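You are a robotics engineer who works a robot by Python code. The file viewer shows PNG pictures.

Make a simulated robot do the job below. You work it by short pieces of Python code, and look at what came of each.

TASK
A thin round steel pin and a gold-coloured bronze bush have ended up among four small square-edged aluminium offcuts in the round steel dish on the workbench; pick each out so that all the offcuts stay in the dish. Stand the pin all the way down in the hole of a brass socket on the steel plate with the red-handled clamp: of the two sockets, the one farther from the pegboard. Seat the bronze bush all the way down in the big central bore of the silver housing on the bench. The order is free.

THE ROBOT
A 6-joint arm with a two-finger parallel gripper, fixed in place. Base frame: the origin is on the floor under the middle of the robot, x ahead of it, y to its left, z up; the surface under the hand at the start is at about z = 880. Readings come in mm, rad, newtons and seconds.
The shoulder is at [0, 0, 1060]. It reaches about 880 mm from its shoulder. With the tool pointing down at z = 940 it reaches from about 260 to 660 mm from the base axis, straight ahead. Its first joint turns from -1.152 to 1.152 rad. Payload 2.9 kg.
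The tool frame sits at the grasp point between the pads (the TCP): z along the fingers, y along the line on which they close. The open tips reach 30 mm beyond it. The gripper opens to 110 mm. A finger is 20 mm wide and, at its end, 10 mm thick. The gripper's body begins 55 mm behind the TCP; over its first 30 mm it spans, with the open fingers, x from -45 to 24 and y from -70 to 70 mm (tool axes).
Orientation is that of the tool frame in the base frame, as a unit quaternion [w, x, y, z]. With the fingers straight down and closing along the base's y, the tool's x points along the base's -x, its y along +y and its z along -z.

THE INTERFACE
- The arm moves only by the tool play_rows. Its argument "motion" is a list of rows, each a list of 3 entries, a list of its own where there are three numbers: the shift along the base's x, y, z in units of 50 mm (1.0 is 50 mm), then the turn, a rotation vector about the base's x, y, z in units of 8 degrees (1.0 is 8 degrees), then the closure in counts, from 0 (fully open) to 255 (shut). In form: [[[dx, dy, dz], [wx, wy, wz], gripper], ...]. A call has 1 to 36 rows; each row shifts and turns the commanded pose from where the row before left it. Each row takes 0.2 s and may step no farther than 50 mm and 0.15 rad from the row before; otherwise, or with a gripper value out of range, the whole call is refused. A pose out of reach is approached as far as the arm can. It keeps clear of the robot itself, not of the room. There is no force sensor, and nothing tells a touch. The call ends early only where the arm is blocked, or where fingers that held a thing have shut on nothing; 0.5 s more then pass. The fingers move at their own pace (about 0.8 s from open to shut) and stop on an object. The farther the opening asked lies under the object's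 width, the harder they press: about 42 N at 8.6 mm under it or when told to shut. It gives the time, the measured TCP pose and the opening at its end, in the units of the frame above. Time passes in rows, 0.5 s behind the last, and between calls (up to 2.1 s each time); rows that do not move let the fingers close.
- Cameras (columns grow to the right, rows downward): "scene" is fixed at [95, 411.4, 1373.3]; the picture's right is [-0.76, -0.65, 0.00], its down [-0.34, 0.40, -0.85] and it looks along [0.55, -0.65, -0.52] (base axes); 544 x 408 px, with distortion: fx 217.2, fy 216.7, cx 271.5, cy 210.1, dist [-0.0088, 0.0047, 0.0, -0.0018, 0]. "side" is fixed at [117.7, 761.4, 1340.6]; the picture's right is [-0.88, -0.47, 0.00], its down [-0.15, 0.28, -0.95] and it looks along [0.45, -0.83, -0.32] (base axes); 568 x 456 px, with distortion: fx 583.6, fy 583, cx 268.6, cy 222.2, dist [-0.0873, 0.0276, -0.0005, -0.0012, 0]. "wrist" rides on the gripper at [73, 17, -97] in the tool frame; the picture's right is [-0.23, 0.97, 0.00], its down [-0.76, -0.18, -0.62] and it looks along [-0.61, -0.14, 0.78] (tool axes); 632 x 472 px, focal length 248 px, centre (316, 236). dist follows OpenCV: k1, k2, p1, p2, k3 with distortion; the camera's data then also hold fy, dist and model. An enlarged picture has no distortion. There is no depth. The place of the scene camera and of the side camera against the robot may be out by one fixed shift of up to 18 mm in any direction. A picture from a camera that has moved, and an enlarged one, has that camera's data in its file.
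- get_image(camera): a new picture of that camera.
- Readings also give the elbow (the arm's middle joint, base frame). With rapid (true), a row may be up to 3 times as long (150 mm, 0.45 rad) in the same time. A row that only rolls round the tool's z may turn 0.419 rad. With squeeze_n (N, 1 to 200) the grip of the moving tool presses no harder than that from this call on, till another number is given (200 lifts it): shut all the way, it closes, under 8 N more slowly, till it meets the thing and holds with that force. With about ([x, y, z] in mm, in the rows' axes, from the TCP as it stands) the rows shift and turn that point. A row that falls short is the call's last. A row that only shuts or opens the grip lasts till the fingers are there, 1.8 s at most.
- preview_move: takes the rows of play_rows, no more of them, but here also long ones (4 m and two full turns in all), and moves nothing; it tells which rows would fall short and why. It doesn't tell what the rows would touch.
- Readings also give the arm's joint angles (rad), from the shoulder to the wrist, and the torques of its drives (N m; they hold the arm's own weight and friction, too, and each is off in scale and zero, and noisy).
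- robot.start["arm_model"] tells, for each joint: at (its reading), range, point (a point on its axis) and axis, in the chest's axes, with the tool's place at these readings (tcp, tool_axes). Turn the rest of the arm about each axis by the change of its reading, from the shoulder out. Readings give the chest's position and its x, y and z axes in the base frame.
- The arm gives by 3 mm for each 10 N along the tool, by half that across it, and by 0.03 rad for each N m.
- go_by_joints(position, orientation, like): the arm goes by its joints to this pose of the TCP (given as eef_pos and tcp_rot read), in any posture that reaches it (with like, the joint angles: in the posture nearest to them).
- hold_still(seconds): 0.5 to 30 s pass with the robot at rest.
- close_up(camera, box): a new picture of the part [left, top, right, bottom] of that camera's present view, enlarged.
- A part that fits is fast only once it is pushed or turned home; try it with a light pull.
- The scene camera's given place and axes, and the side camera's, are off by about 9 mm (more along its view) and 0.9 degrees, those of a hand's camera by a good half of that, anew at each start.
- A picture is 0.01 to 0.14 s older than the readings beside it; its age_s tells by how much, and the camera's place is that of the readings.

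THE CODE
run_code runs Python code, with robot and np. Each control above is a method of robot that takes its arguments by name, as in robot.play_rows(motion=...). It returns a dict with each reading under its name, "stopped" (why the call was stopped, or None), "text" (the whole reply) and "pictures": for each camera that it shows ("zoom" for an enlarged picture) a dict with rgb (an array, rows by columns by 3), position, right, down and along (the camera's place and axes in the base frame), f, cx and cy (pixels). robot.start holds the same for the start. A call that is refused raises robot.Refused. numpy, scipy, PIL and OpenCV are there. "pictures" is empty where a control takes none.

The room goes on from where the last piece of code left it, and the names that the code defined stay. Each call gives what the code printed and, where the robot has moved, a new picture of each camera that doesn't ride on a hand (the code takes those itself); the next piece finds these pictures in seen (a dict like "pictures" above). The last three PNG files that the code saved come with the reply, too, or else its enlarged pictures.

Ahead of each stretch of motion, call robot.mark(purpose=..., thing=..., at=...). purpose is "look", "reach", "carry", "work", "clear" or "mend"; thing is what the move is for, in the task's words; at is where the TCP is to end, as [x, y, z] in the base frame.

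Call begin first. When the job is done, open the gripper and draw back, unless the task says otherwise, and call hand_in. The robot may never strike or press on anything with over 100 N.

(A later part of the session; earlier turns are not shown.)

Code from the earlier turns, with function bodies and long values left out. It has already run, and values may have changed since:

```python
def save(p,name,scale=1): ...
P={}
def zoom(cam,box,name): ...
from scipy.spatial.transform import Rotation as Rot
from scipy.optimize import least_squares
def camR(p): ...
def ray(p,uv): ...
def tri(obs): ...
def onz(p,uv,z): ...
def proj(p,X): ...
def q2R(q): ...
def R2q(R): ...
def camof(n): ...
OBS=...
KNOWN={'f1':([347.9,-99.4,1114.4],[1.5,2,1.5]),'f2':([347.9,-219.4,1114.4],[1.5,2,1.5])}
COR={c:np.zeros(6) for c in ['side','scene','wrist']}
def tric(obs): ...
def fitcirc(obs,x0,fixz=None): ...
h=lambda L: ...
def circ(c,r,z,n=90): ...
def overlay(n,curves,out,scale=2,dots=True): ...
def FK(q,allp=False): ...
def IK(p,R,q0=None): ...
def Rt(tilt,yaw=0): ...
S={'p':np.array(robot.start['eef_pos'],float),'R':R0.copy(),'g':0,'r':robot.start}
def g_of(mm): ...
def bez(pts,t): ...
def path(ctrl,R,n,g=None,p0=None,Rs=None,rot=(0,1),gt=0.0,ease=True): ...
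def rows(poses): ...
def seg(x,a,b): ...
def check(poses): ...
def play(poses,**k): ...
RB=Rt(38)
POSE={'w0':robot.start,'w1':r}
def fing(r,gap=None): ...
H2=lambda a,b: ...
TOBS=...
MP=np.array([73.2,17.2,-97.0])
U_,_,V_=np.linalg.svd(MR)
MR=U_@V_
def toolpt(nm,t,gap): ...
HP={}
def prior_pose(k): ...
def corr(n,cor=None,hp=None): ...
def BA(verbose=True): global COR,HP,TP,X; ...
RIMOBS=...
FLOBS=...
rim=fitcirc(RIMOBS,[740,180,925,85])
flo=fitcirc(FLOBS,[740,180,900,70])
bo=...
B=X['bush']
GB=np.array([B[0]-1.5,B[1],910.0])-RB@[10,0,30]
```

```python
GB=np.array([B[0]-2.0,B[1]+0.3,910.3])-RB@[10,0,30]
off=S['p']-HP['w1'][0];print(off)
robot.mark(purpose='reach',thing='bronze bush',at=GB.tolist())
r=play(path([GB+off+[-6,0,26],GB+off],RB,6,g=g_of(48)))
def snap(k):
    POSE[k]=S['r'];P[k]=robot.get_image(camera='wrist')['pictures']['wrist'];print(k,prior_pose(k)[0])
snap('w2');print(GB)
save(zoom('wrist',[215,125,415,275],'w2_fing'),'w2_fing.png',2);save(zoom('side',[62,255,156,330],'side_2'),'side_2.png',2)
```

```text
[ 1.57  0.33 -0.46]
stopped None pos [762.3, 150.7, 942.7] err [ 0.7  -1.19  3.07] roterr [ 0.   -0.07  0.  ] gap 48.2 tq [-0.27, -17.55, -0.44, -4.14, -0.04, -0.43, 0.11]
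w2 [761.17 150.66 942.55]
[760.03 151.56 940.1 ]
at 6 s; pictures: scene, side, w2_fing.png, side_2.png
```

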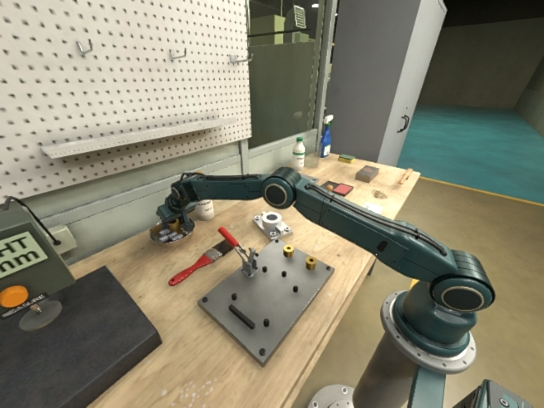

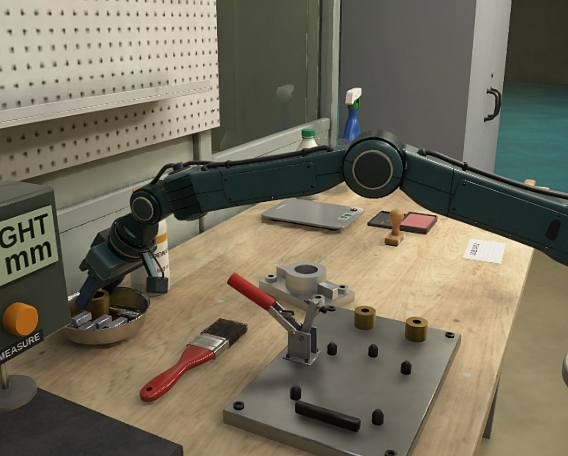

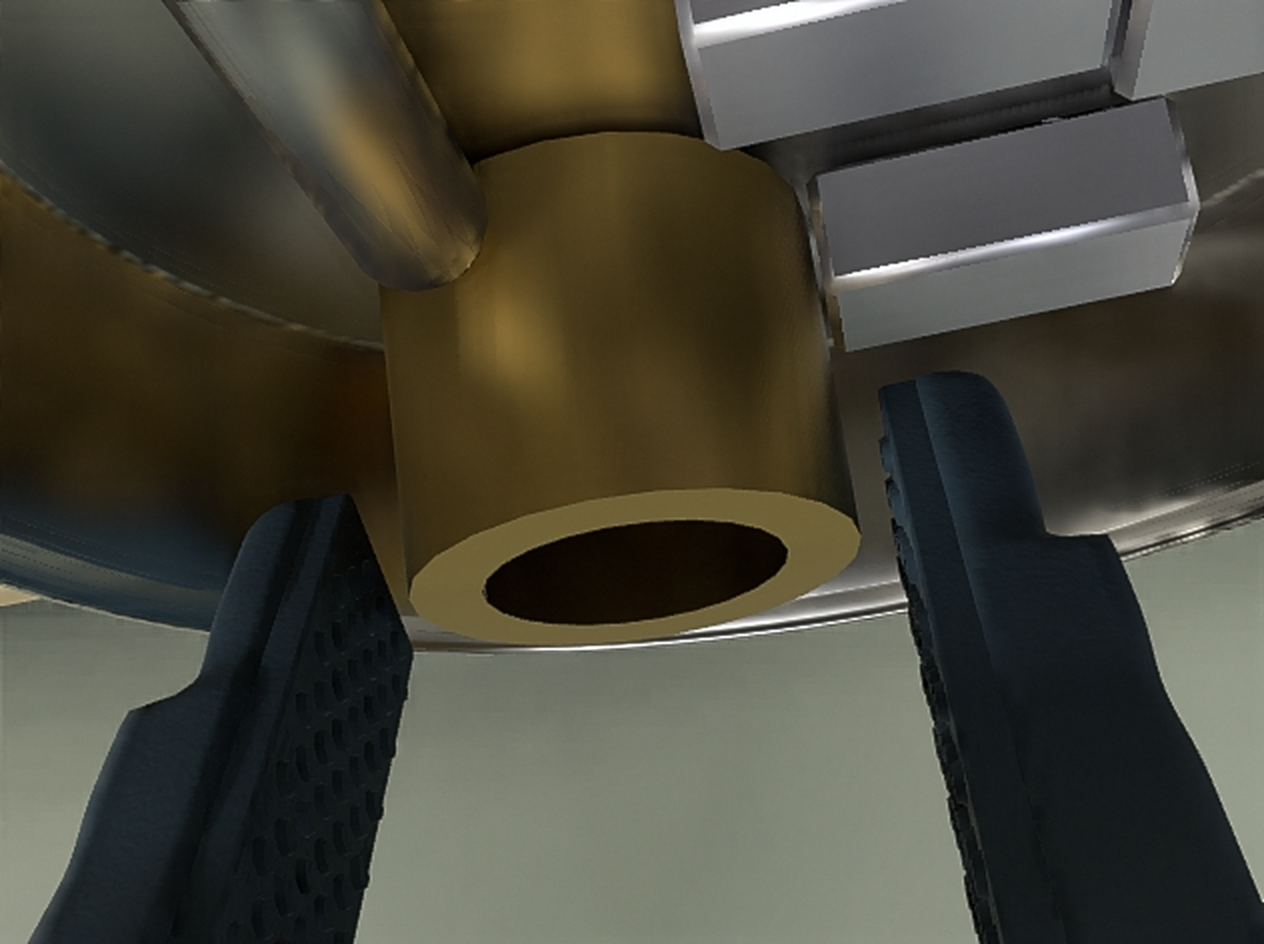

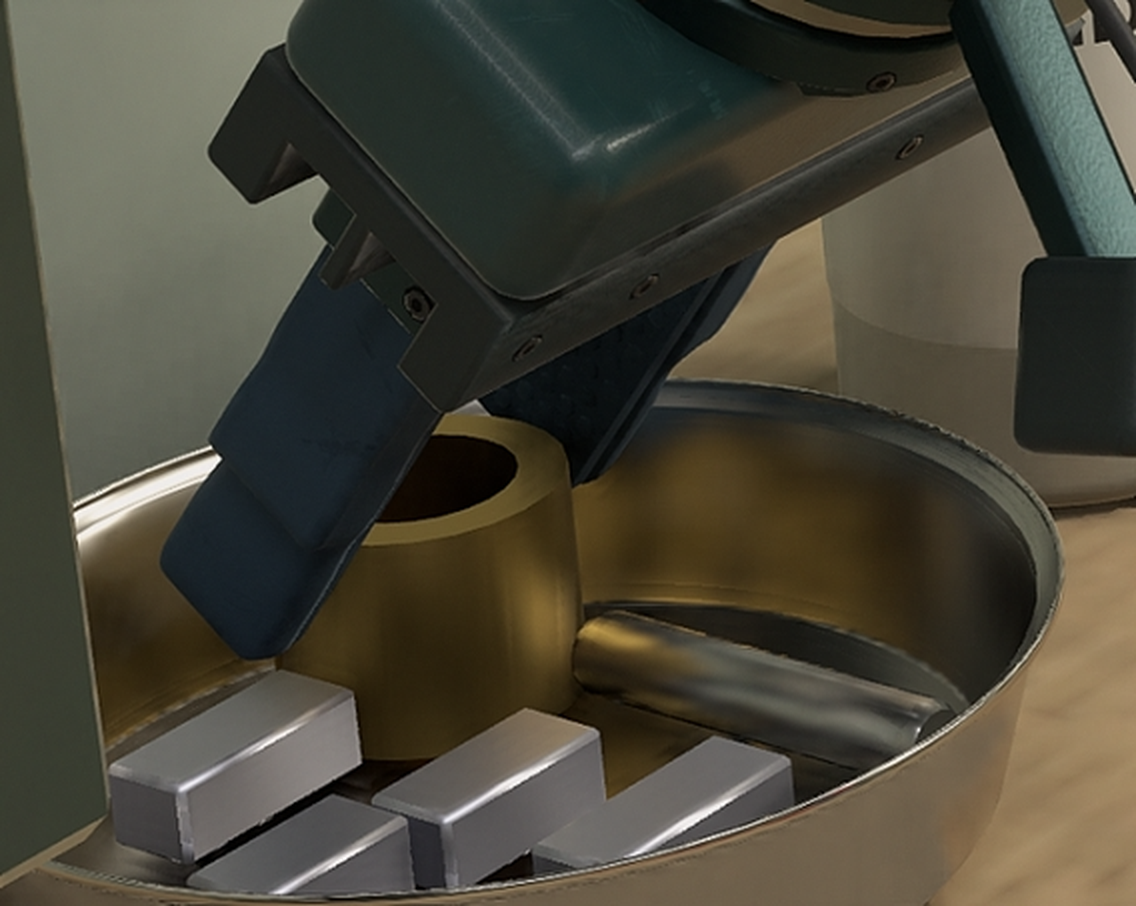

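```python
OBS['bush'].append(('w2_fing',H2(635,575)))
OBS['o1a'].append(('w2_fing',H2(847,351)));OBS['o2a'].append(('w2_fing',H2(721,150)));OBS['o4a'].append(('w2_fing',H2(1131,101)))
TOBS+=[('w2','side_2','s4',H2(528,349)),('w2','side_2','s3',H2(645,286)),('w2','side_2','s2',H2(909,148)),('w2','side_2','r1',H2(881,83)),
('w2','w2_fing','f+-',H2(347,491)),('w2','w2_fing','f--',H2(414,651)),('w2','w2_fing','f++',H2(877,385))]
BA()
print(HP['w2'][0],HP['w2'][0]+HP['w2'][1]@[10,0,30], FK(S['r']['joint angles'])[0],S['p'])
print(robot.get_image(camera='wrist')['text'])
```

```text
20.596562693308076
[[ -4.81   8.47  -0.01   3.52  -2.58   7.14]
 [ -8.85   0.61  -9.42 -12.42  18.71   5.72]
 [  2.21  -4.31  -2.35  -2.79  -8.89  -9.96]]
[  23.31   45.89   25.17  -63.6     9.73   30.42    0.74   29.63   12.72 -105.37]
[[ 0.08 -0.19 -0.15 -0.56 -0.03 -0.88]
 [ 0.43  0.18  0.12  0.21 -0.02 -0.36]
 [-0.57 -0.03 -0.02 -0.14 -0.11  0.73]]
sockA [290.75   0.36 924.79] [0.66 0.58 0.39]
sockB [370.65   0.26 924.79] [0.47 0.51 0.25]
hous [511.77 -91.74 929.94] [0.74 1.43 0.54]
screw [435.34 -24.57 903.71] [0.27 0.87 0.12]
h1 [446.58 -99.93 906.78] [0.11 0.32 0.08]
h2 [578.01 -84.18 906.9 ] [0.2  0.28 0.15]
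h3 [467.41 -43.84 906.53] [0.07 0.15]
c1 [ 295.11 -393.3   881.6 ] [0.15 0.17 0.03]
c2 [ 302.   -519.88  881.71] [0.64 0.69 0.11]
c3 [ 226.17 -522.47  882.99] [0.52 0.18 0.26]
c4 [ 219.6  -398.14  881.55] [0.86 0.7  0.13]
knob [ 451.05 -431.16  940.01] [0.35 0.63 0.3 ]
bhole [560.47 280.6  894.18] [0.65 0.89 0.26]
bush [773.38 151.28 925.44] [0.78 0.19 0.33 0.32]
blk1 [ 361.41 -732.56  921.34] [0.28 0.32]
blk2 [ 361.36 -897.07  919.76] [0.39 0.44]
peg2 [330.77  77.51 915.79] [0.64 0.42 0.59]
o1a [777.82 173.51 905.89] [0.16 0.02 0.52 0.34]
o2a [740.77 166.44 905.81] [0.17 0.77 0.45 0.43]
o3a [713.21 160.87 905.69] [0.28 0.34 0.2 ]
o4a [746.25 196.15 905.71] [0.36 0.45 0.56 0.51]
o4d [746.66 220.61 905.53] [0.17 0.33 0.1 ]
[0.13 0.42 0.25 0.16 0.08 0.2  0.16 0.18 0.09 0.27 0.28 0.23 0.22 0.04 0.13 0.51 0.48 0.52 0.57 0.57 0.73 0.61 0.54 0.45 1.44 0.54 0.27 0.65 0.29
 0.3  0.05 0.26 0.61 0.26 0.06 1.65 0.8  0.32]
[760.6  150.62 942.53] [771.23 150.6  912.75] [760.83 151.65 942.96] [761.6  151.89 939.63]
taken
at 6 s; pictures: none, as the robot has not moved
```

```python
p=S['p']+[0.7,0.6,-2]
r=play([(p,RB,S['g']),(p,RB,255)])
snap('w3')
save(zoom('wrist',[215,125,415,275],'w3_fing'),'w3_fing.png',2);save(zoom('side',[62,255,156,330],'side_3'),'side_3.png',2)
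```

```text
stopped None pos [762.1, 152.5, 940.6] err [-0.2   0.01  2.97] roterr [ 0.04 -0.07 -0.11] gap 40.2 tq [0.34, -17.15, -0.51, -3.57, -0.12, -0.18, 0.15]
w3 [761.35 152.75 940.53]
at 7 s; pictures: scene, side, w3_fing.png, side_3.png
```

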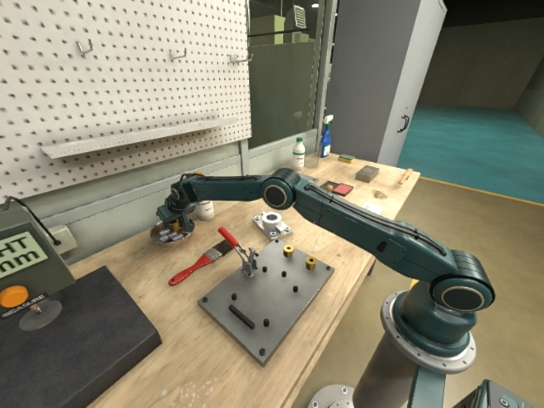

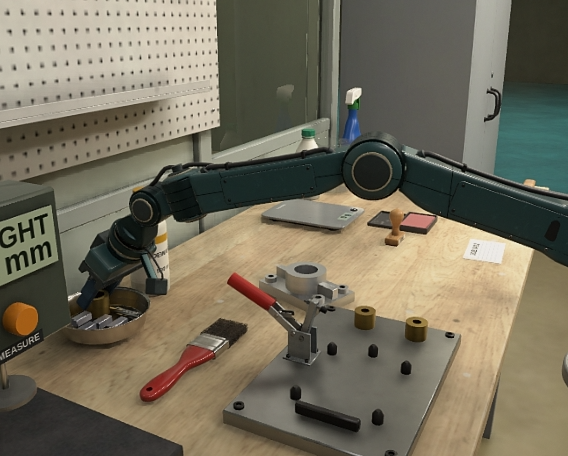

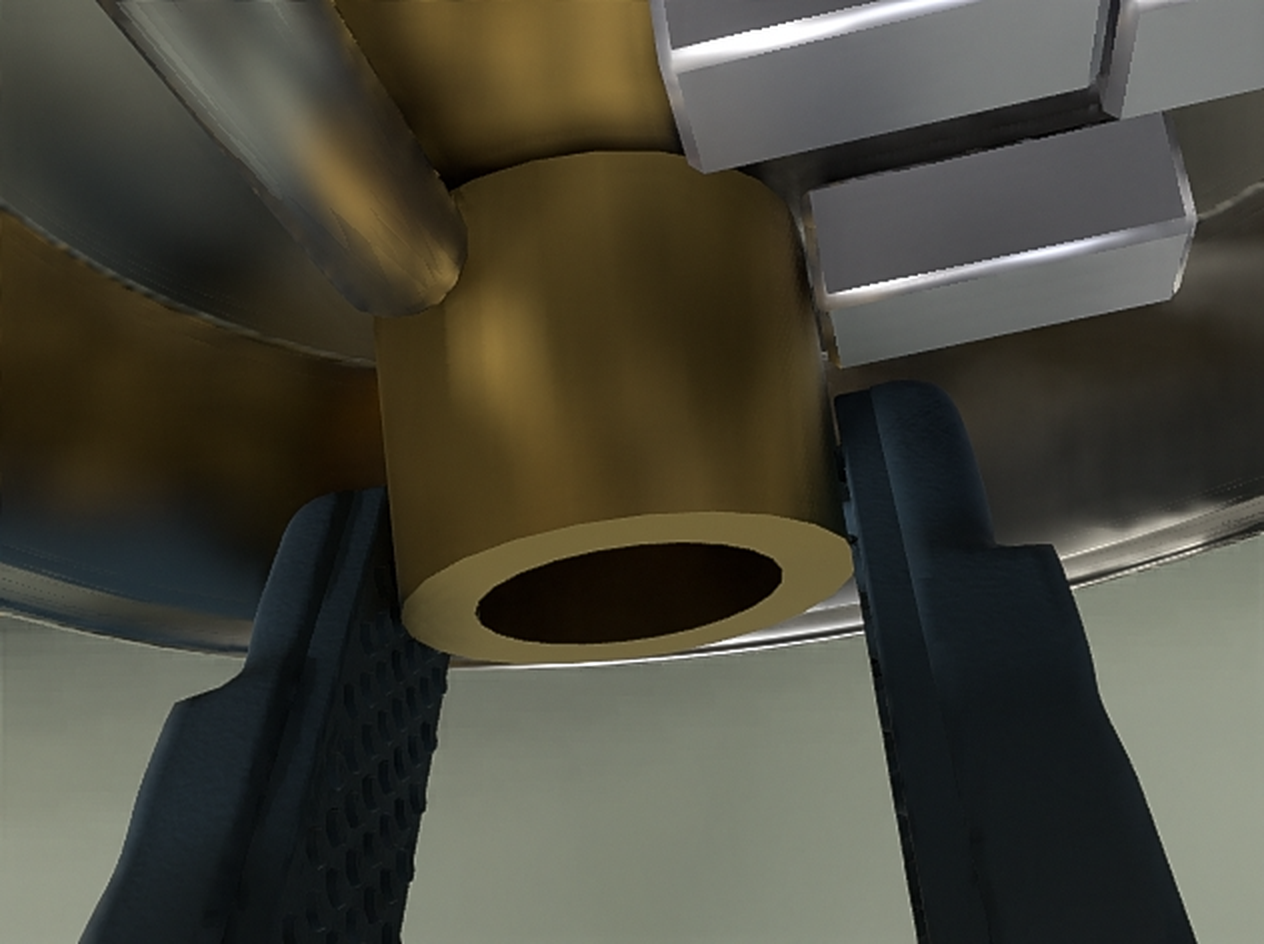

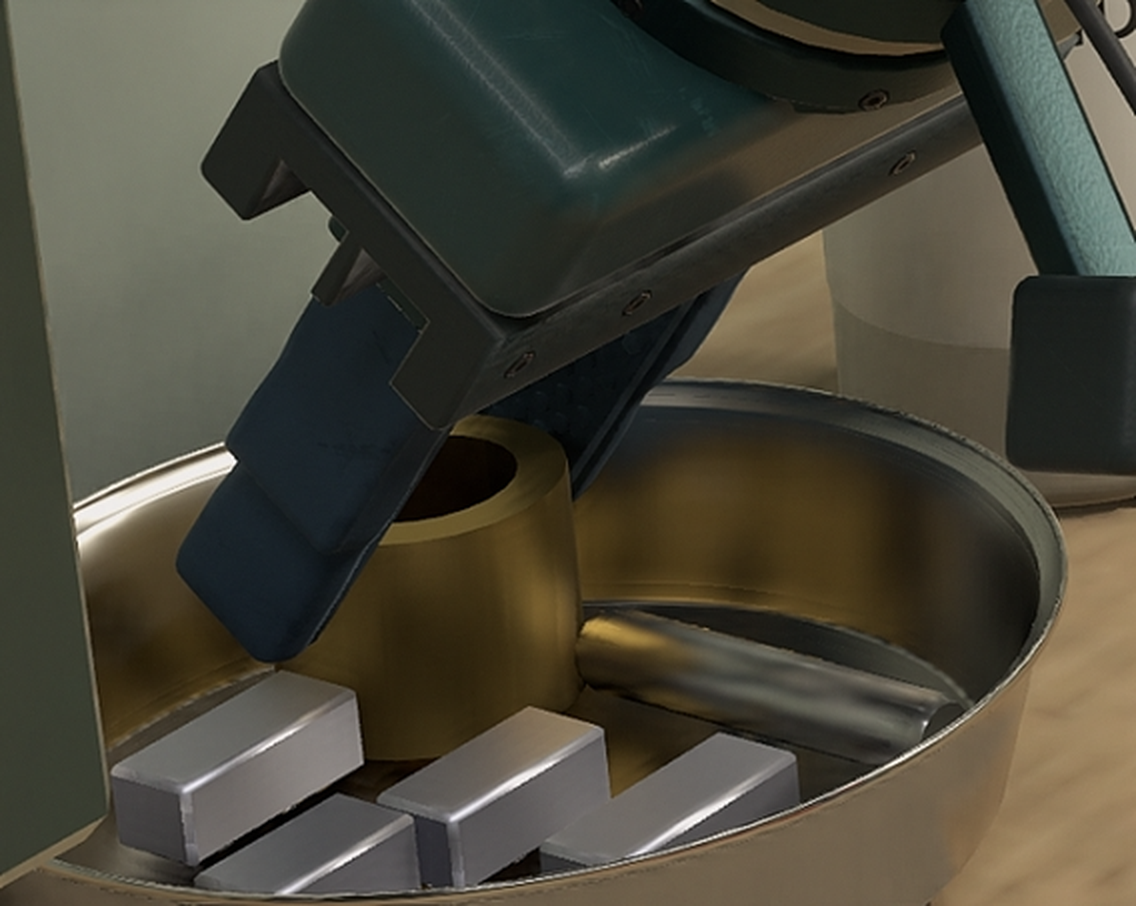

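```python
HOV=np.array([499.8,-91.7,988.0])+[1,0,0]
p0=S['p'];up=p0+[0,0,45]
pp=[(p0+[0,0,dz],RB,255) for dz in (5,14,28,45)]
ctrl=[up+[-8,0,55],[640,60,1075],HOV+[5,5,75],HOV]
n=15
for i in range(1,n+1):
    u=i/n;t=0.75*(1-(1-u)**1.6)+0.25*u
    pp.append((bez([up]+ctrl,t),RB,255))
check(pp)
print([round(np.linalg.norm(x[0])*50) for x in rows(pp)])
```

```text
{'handle': (50, 'cam', 7), 'clamparm': (104, 'fa', 0), 'bottle': (29, 'b2', 0)} max step 40.31265557836525 0.0 q [ 0.26  0.43  0.    2.08 -0.16 -0.01 -0.21]
every row is in reach
[5, 9, 14, 17, 22, 28, 34, 38, 40, 40, 39, 36, 31, 27, 22, 17, 14, 11, 8]
at 7 s; pictures: scene, side
```

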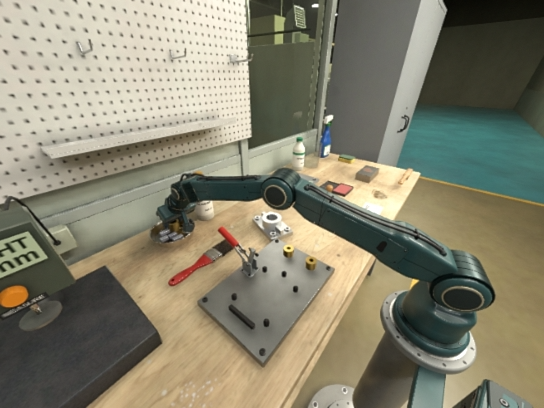

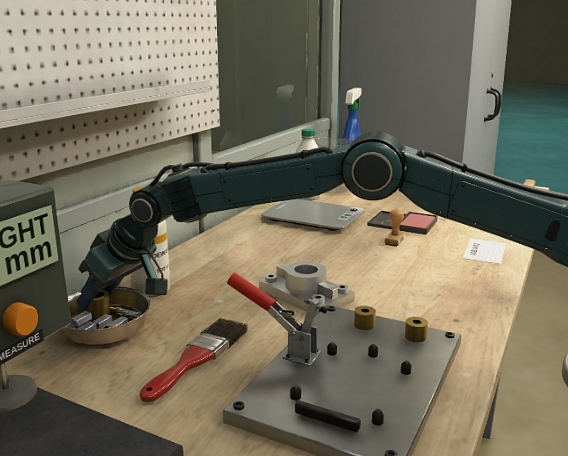

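```python
robot.mark(purpose='carry',thing='bronze bush',at=[499.8,-91.7,962])
r=play(pp);snap('w4')
save(zoom('wrist',[200,55,430,290],'w4_b'),'w4_b.png',2);save(zoom('side',[258,222,352,297],'side_4'),'side_4.png',2);save(zoom('scene',[235,170,315,235],'scene_4'),'scene_4.png',2)
```

```text
stopped None pos [500.8, -92.4, 988.6] err [ 0.  -0.7  0.6] roterr [-0.03 -0.07 -0.25] gap 40.2 tq [0.05, -12.3, -0.57, -3.75, -0.38, -0.79, 0.13]
w4 [500.5  -91.89 987.96]
at 11 s; pictures: scene, side, w4_b.png, side_4.png, scene_4.png
```

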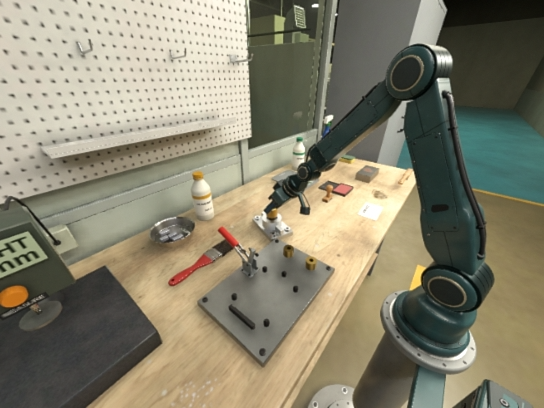

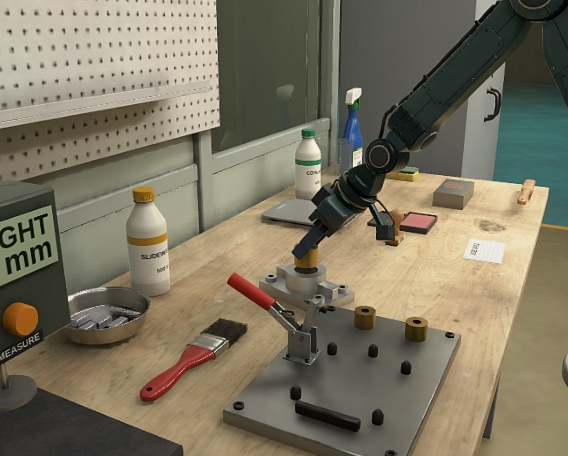

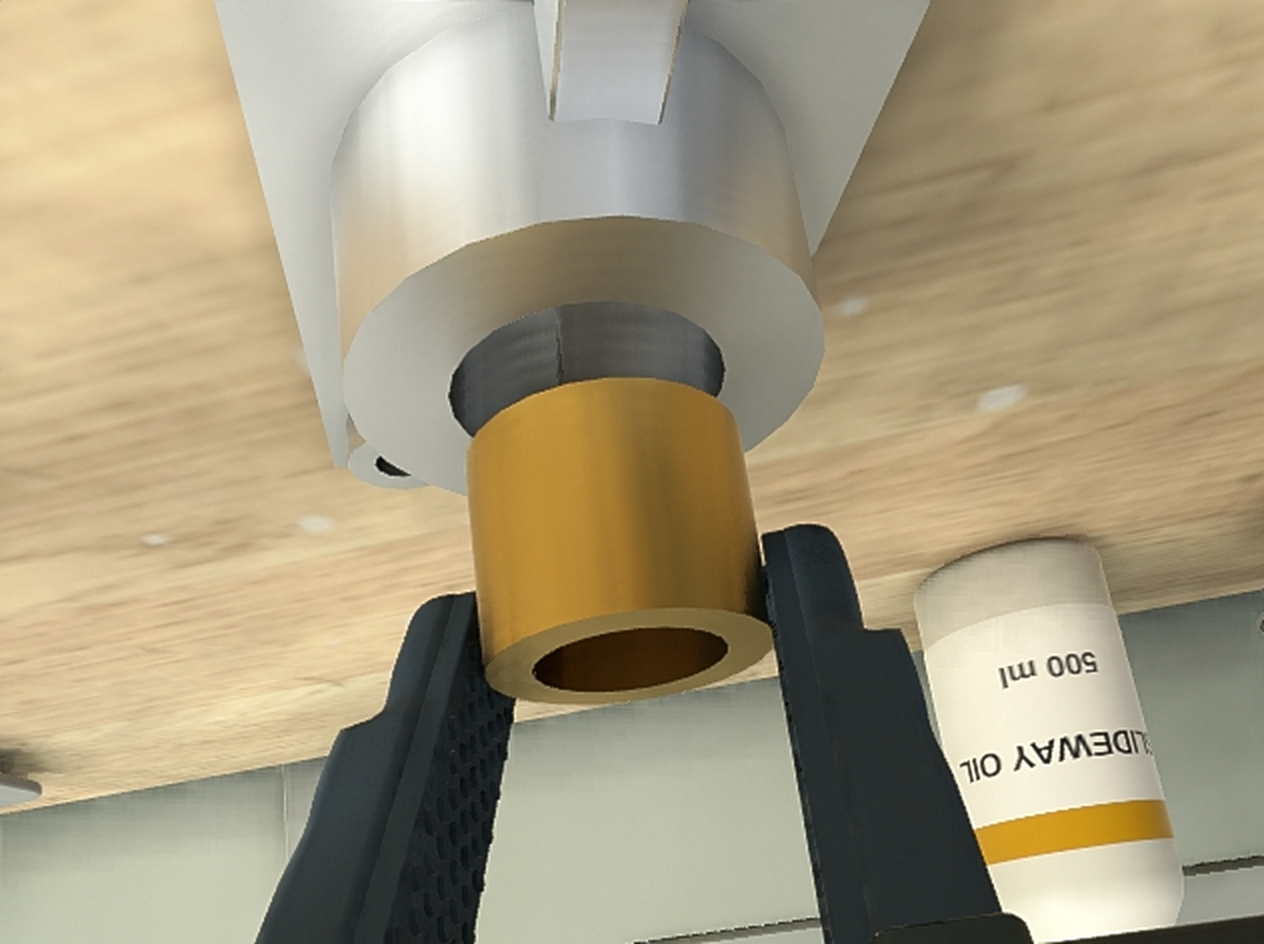

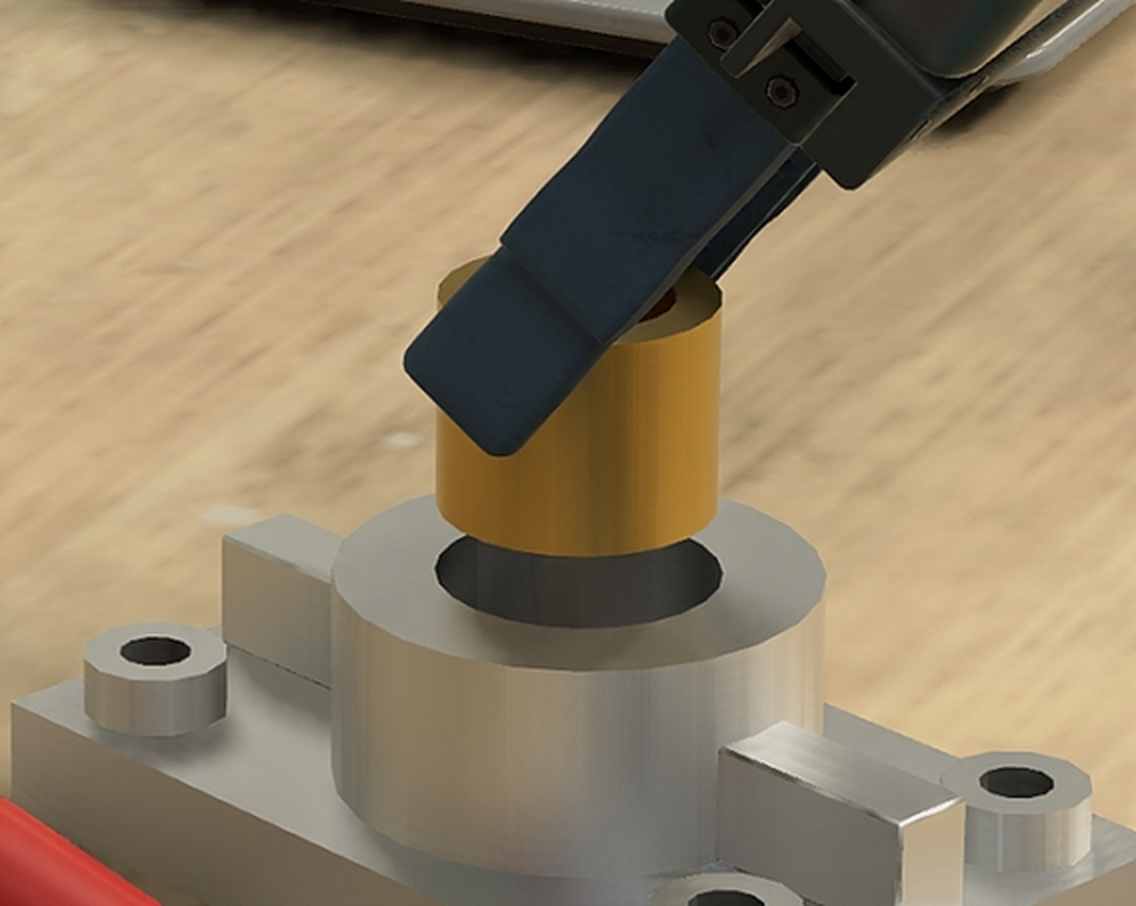

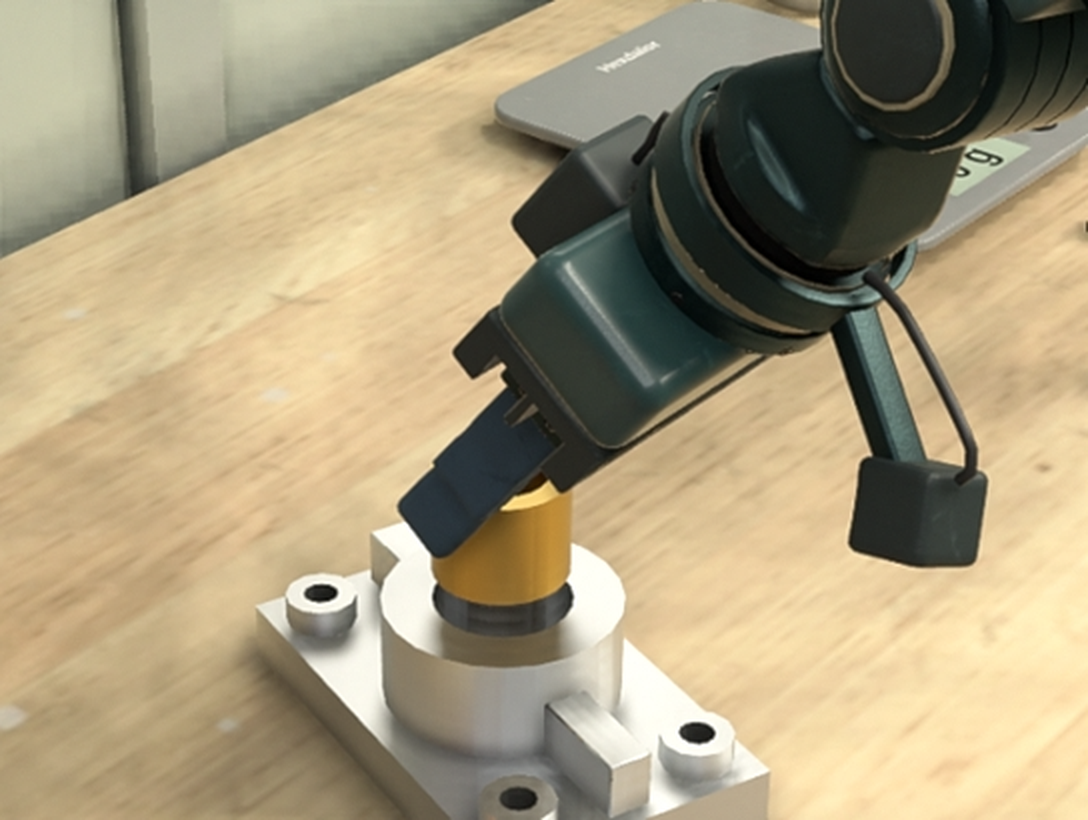

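```python
from scipy.ndimage import map_coordinates,gaussian_filter
def basis(a):
    a=a/np.linalg.norm(a);u=np.array([1.,0,0]) if abs(a[0])<.8 else np.array([0,0,1.]);u=u-a*(u@a);u/=np.linalg.norm(u);return a,u,np.cross(a,u)
def arc(c,a,r,cam,a0,a1,n=30):
    # angles in degrees from the direction facing the camera, ccw about a
    a=a/np.linalg.norm(a);u=cam['position']-c;u=u-a*(u@a);u/=np.linalg.norm(u);v=np.cross(a,u);t=np.radians(np.linspace(a0,a1,n))
    return c+r*(np.outer(np.cos(t),u)+np.outer(np.sin(t),v))
def sil(c,a,r,cam,s0,s1,sgn,n=20):
    a=a/np.linalg.norm(a);u=cam['position']-c;u=u-a*(u@a);d=np.linalg.norm(u);u/=d;v=np.cross(a,u);t=np.arccos(r/d)*sgn
    return c+r*(np.cos(t)*u+np.sin(t)*v)+np.outer(np.linspace(s0,s1,n),a)
def edgefit(model,x0,wins=(7,4,2.5,2),prior=None,out=None,minG=3):
    x=np.array(x0,float);cams={};ims={}
    def C(n):
        if n not in cams: cams[n]=corr(n);ims[n]=gaussian_filter(np.asarray(P[n]['rgb'],float),(.7,.7,0))
        return cams[n]
    for w in wins:
        tg=[]
        for n,pts in model(x,C):
            uv=proj(C(n),pts);t=np.gradient(uv,axis=0);t/=np.linalg.norm(t,axis=1)[:,None];nr=np.stack([-t[:,1],t[:,0]],1)
            s=np.arange(-w,w+.01,.125);G=0
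            pr=np.mean([np.stack([map_coordinates(ims[n][:,:,c],[(uv[:,1]+k*t[:,1])[:,None]+nr[:,1:2]*s,(uv[:,0]+k*t[:,0])[:,None]+nr[:,0:1]*s],order=3,mode='nearest',prefilter=False) for c in range(3)],2) for k in (-1,0,1)],0)
            G=np.linalg.norm(np.gradient(pr,axis=1),axis=2)*8;j=G.argmax(1);ok=(G.max(1)>minG)&(j>0)&(j<len(s)-1)
            tg.append((uv+nr*s[j][:,None],nr,ok))
        def res(x):
            r=[(((proj(C(n),pts)-q)*nr).sum(1))[ok] for (n,pts),(q,nr,ok) in zip(model(x,C),tg)]
            if prior: r.append(np.atleast_1d(prior(x)))
            return np.concatenate(r)
        so=least_squares(res,x,loss='cauchy',f_scale=max(.5,w/4),x_scale='jac');x=so.x
    sd=np.sqrt(np.diag(np.linalg.pinv(so.jac.T@so.jac)))*.5
    print('n',len(so.fun),'med',np.median(abs(so.fun)).round(2),'sd',sd)
    if out:
        for i,n in enumerate(out): overlay(n,[pts for m,pts in model(x,C) if m==n],'o%d.png'%(i+1))
    return x
Z=np.array([0,0,1.])
def m_h1(x,C):
    c=C('w4_b');return [('w4_b',arc(x[:3],Z,20.5,c,-95,95)),('w4_b',arc(x[:3],Z,35.5,c,-110,110,50))]
xh=edgefit(m_h1,X['hous'],wins=(12,7,4,2));print(xh,X['hous'])
def m_h2(x,C):
    return [('side_hous',arc(x[:3],Z,x[3],C('side_hous'),-180,175,60)),('scene_sock',arc(x[:3],Z,x[3],C('scene_sock'),-180,175,60)),('w0_hous',arc(x[:3],Z,x[3],C('w0_hous'),-180,175,60)),
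    ('side_hous',arc(x[:3],Z,x[4],C('side_hous'),-180,175,60)),('w0_hous',arc(x[:3],Z,x[4],C('w0_hous'),-180,175,60))]
print(edgefit(m_h2,np.r_[X['hous'],20.4,35.5]))
```

```text
n 80 med 0.28 sd [0.13 0.04 0.12]
[511.62 -92.77 930.2 ] [511.77 -91.74 929.94]
n 294 med 0.13 sd [0.03 0.03 0.02 0.02 0.03]
[512.41 -92.04 929.75  20.78  35.76]
at 11 s; pictures: none, as the robot has not moved
```

```python
HC=np.array([512.41,-92.04,929.75])
def m_b(x,C):
    # x: bottom centre(3), tilt(2), r, H, ri, wrist off(3), side off(3), scene off(3)
    a=np.array([x[3],x[4],1.]);a/=np.linalg.norm(a);L=[]
    n='w4_b';c=C(n);o=x[8:11];b=x[:3]+o
    L+=[(n,arc(HC+o,Z,20.72,c,-95,95)),(n,arc(HC+o,Z,35.76,c,-110,110,50)),(n,arc(b,a,x[5],c,-75,75)),(n,sil(b,a,x[5],c,1,15,1)),(n,sil(b,a,x[5],c,1,15,-1)),(n,arc(b+a*x[6],a,x[7],c,-180,175,50)),(n,arc(b+a*x[6],a,x[5],c,-180,175,50))]
    n='side_4';c=C(n);o=x[11:14];b=x[:3]+o
    L+=[(n,arc(HC+o,Z,20.72,c,-115,115)),(n,arc(HC+o,Z,35.76,c,-130,130,50)),(n,arc(b,a,x[5],c,-80,80)),(n,sil(b,a,x[5],c,1,30,1)),(n,sil(b,a,x[5],c,1,13,-1)),(n,arc(b+a*x[6],a,x[5],c,20,100,15))]
    n='scene_4';c=C(n);o=x[14:17];b=x[:3]+o
    L+=[(n,arc(HC+o,Z,20.72,c,-100,100)),(n,arc(HC+o,Z,35.76,c,-120,120,50)),(n,arc(b,a,x[5],c,-80,80)),(n,sil(b,a,x[5],c,1,28,1))]
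    return L
x=edgefit(m_b,np.r_[HC+[0.3,0,11],0,0,20.3,32,13.7,xh-HC,np.zeros(6)],prior=lambda x:x[11:17]/1.0,out=['w4_b','side_4'])
print(x[:3]-HC,np.degrees(x[3:5]),x[5:])
```

```text
n 549 med 0.13 sd [0.05 0.05 0.04 0.   0.   0.02 0.05 0.04 0.09 0.03 0.08 0.17 0.37 0.18 0.25 0.32 0.28]
[ 0.07  0.96 11.25] [-0.03 -0.01] [20.33 32.03 13.73  0.06 -0.87 -0.04 -0.09 -0.01 -0.12  0.22 -0.02  0.03]
at 11 s; pictures: o1.png, o2.png
```

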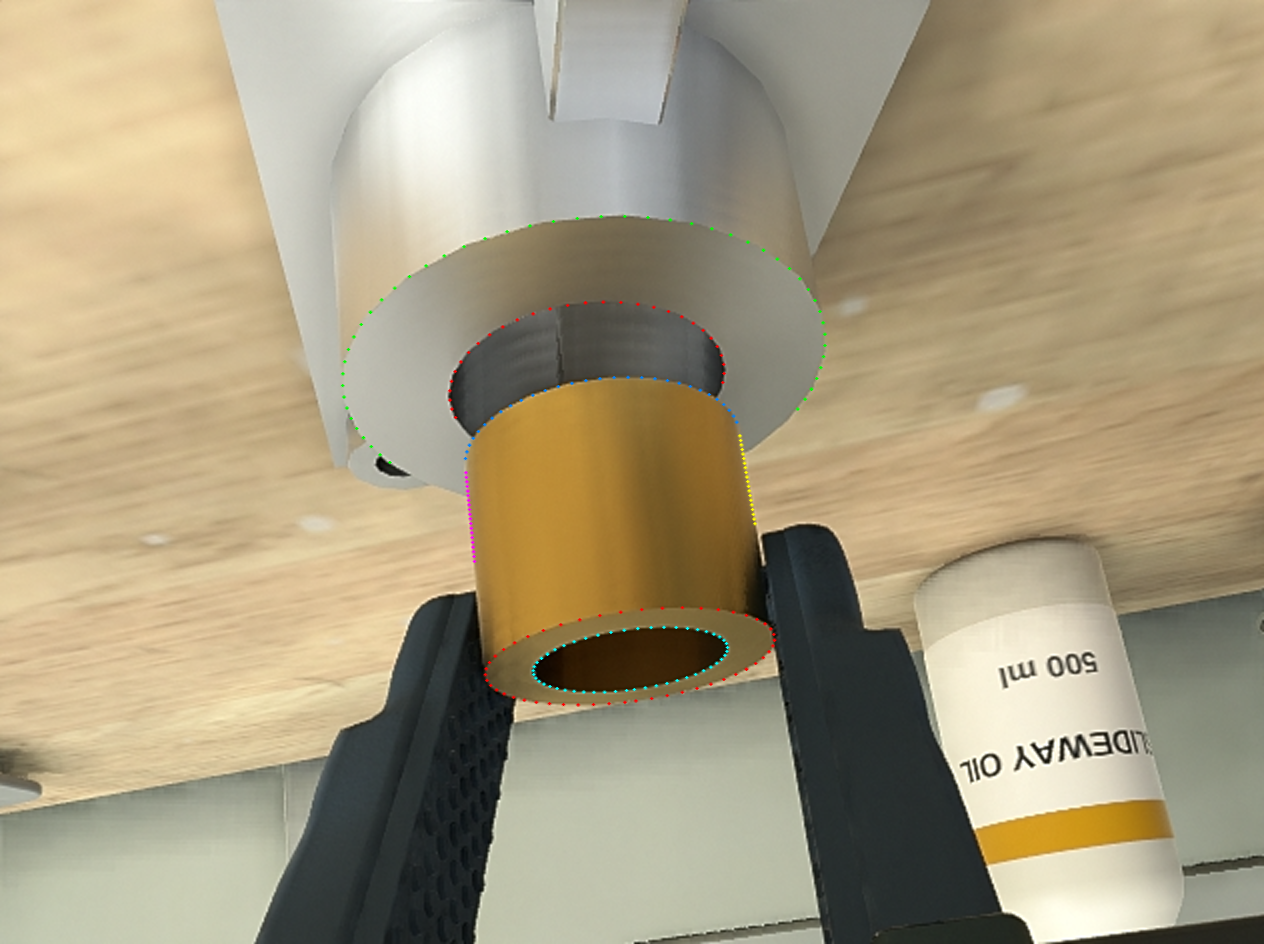

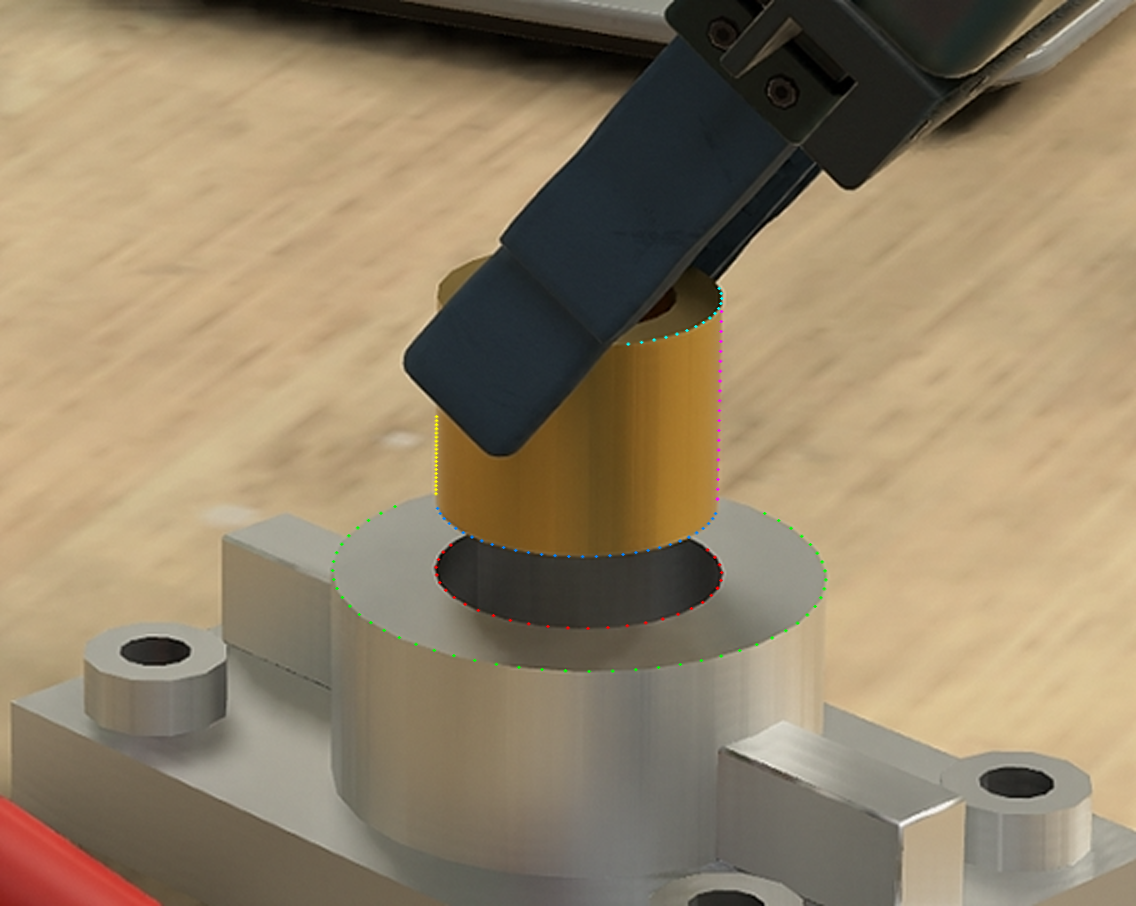

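```python
p=S['p'];r=play([(p+[-0.07,-0.96,-5],RB,255),(p+[-0.07,-0.96,-9],RB,255)]);snap('w5')
def shots(k):
    zoom('wrist',[200,55,430,290],'w%d_b'%k);zoom('side',[258,222,352,297],'side_%d'%k);zoom('scene',[235,170,315,235],'scene_%d'%k)
shots(5)
def mk_b(k):
  def m(x,C):
    a=np.array([x[3],x[4],1.]);a/=np.linalg.norm(a);L=[];rb,Hb,ri=20.33,32.03,13.73
    n='w%d_b'%k;c=C(n);o=x[5:8];b=x[:3]+o
    L+=[(n,arc(HC+o,Z,20.72,c,-60,60)),(n,arc(HC+o,Z,35.76,c,-110,110,70)),(n,arc(b,a,rb,c,-60,60)),(n,sil(b,a,rb,c,3,15,1)),(n,sil(b,a,rb,c,3,15,-1)),(n,arc(b+a*Hb,a,ri,c,-180,175,50)),(n,arc(b+a*Hb,a,rb,c,-180,175,50))]
    n='side_%d'%k;c=C(n);o=np.array([-0.09,-0.01,-0.12]);b=x[:3]+o
    L+=[(n,arc(b,a,rb,c,-60,60)),(n,sil(b,a,rb,c,3,30,1)),(n,sil(b,a,rb,c,3,13,-1)),(n,arc(b+a*Hb,a,rb,c,20,100,15))]
    return L
  return m
d=prior_pose('w5')[0]-prior_pose('w4')[0];dc=np.array([-0.07,-0.96,-9])
x5=edgefit(mk_b(5),np.r_[x[:3]+dc,0,0,x[8:11]+d-dc],wins=(4,3,2.5,2),out=['w5_b','side_5'])
print(x5[:3]-HC,np.degrees(x5[3:5]),x5[5:])
```

```text
stopped None pos [500.1, -92.7, 979.3] err [-0.63 -0.04  0.3 ] roterr [-0.07 -0.07 -0.15] gap 40.2 tq [-0.18, -11.9, -0.38, -3.21, -0.34, -0.87, 0.17]
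w5 [500.08 -93.07 979.97]
n 352 med 0.13 sd [0.04 0.05 0.03 0.   0.   0.07 0.04 0.05]
[-0.29  0.11  2.99] [-0.01  0.02] [ 0.05 -1.24  0.19]
at 12 s; pictures: scene, side, scene_5.png, o1.png, o2.png
```

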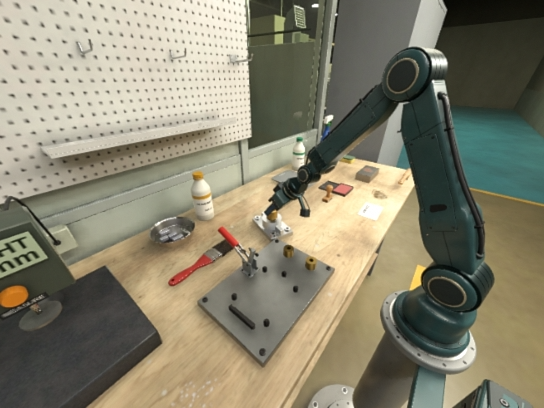

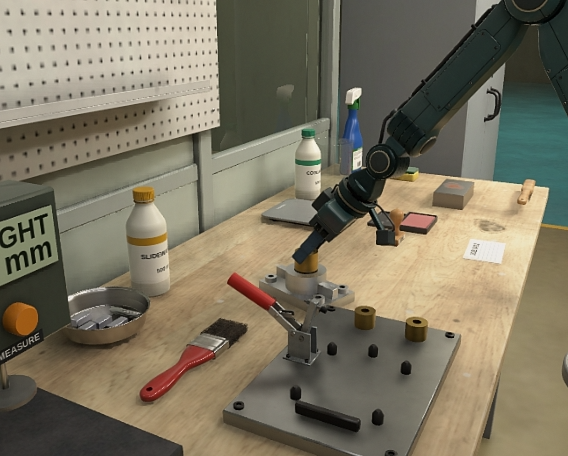

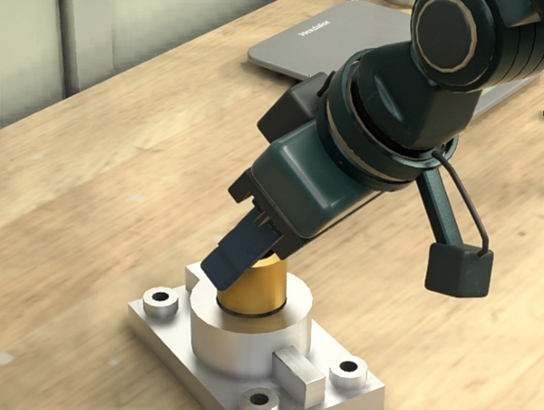

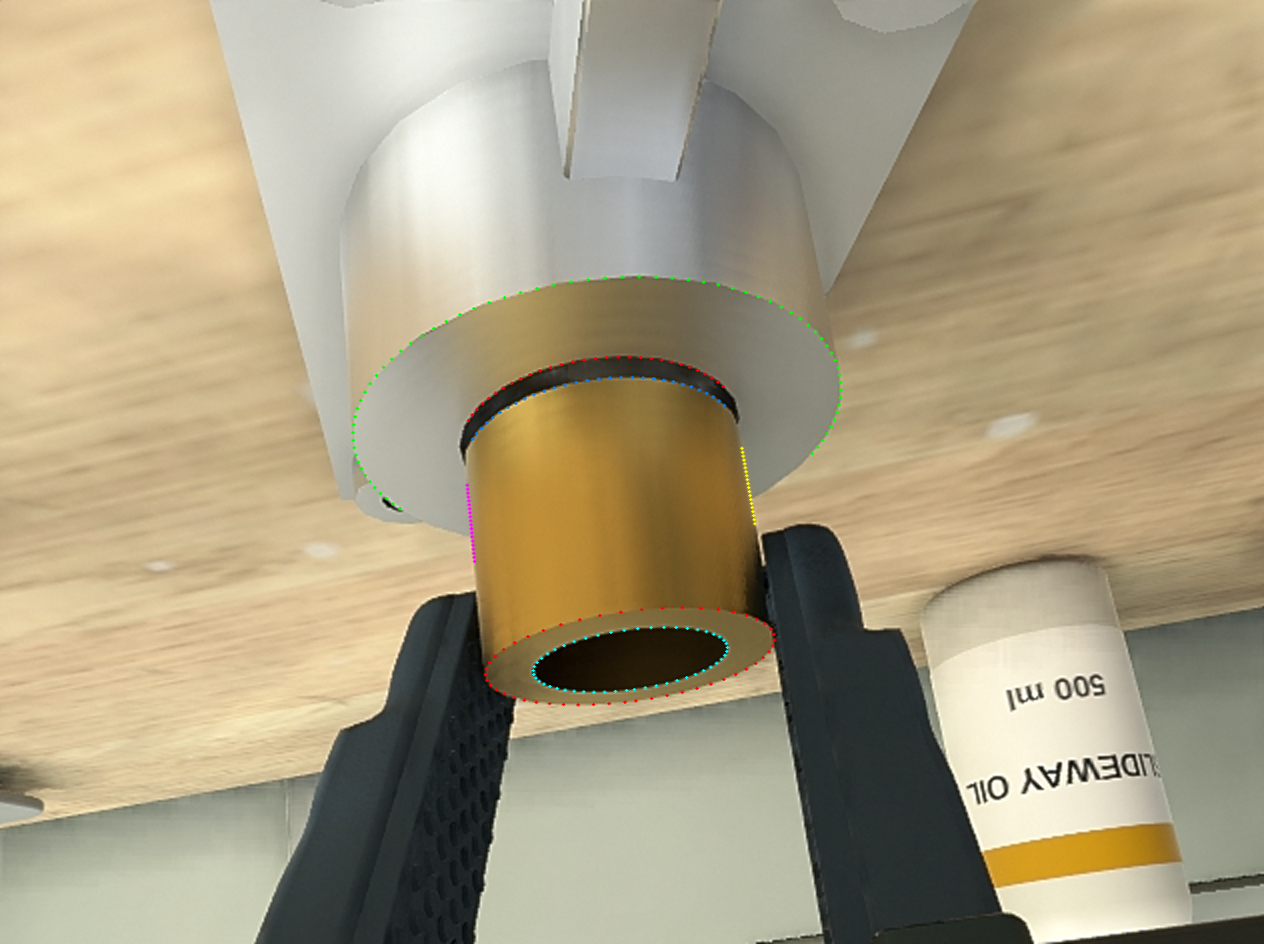

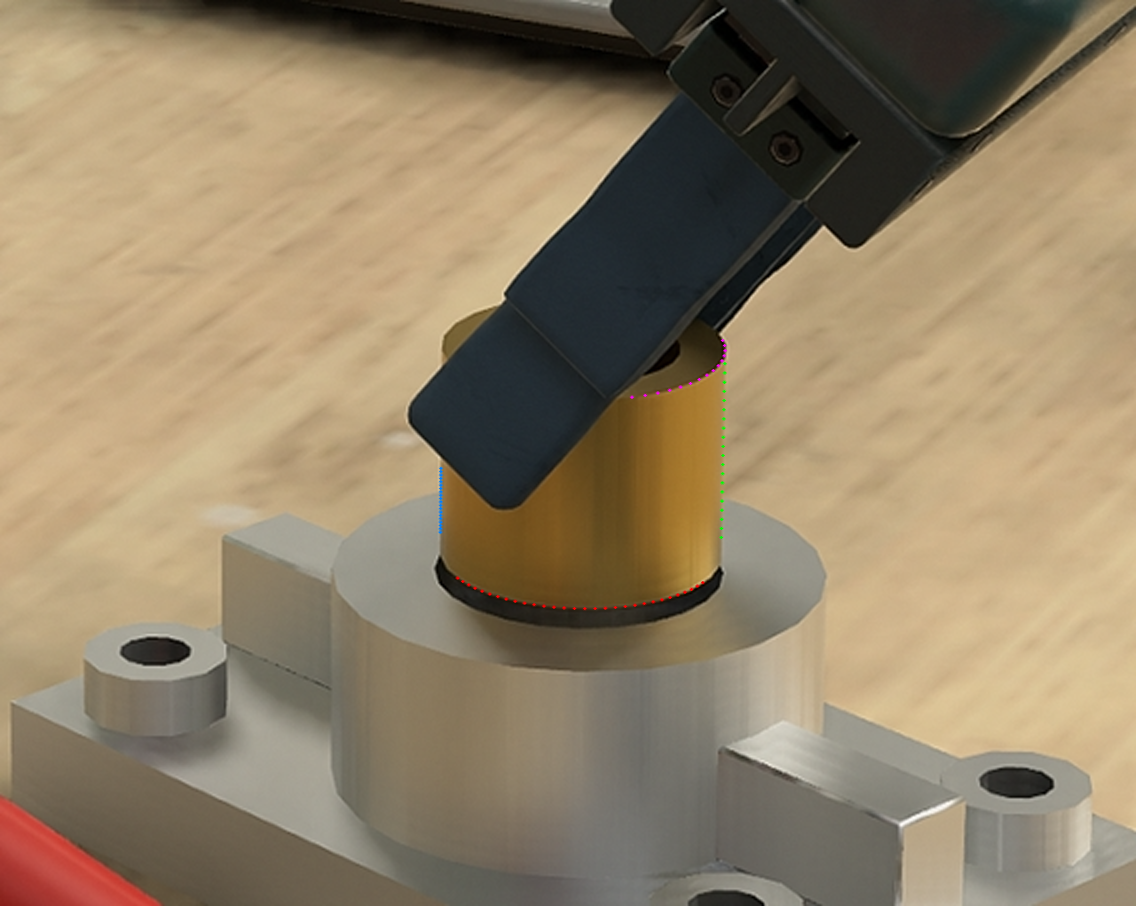

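```python
p=S['p']+[0.3,-0.1,0]
r=play([(p+[0,0,dz],RB,255) for dz in (-1.5,-3.5,-6,-8.5)])
if r['eef_pos'][2]-S['p'][2]<2.2:
    r=play([(p+[0,0,dz],RB,255) for dz in (-12,-16,-18.7)])
snap('w6');shots(6)
```

```text
stopped None pos [499.9, -92.2, 970.2] err [-1.13  0.56 -0.3 ] roterr [ 0.04 -0.07 -0.11] gap 40.2 tq [0.18, -12.58, -0.4, -3.7, -0.18, -0.76, 0.17]
stopped None pos [500.9, -92.3, 961.5] err [-0.13  0.46  1.2 ] roterr [-0.07  0.08 -0.15] gap 40.2 tq [0.26, -12.76, -0.33, -3.45, -0.39, -0.86, 0.12]
w6 [500.88 -92.85 961.69]
at 14 s; pictures: scene, side, w6_b.png, side_6.png, scene_6.png
```

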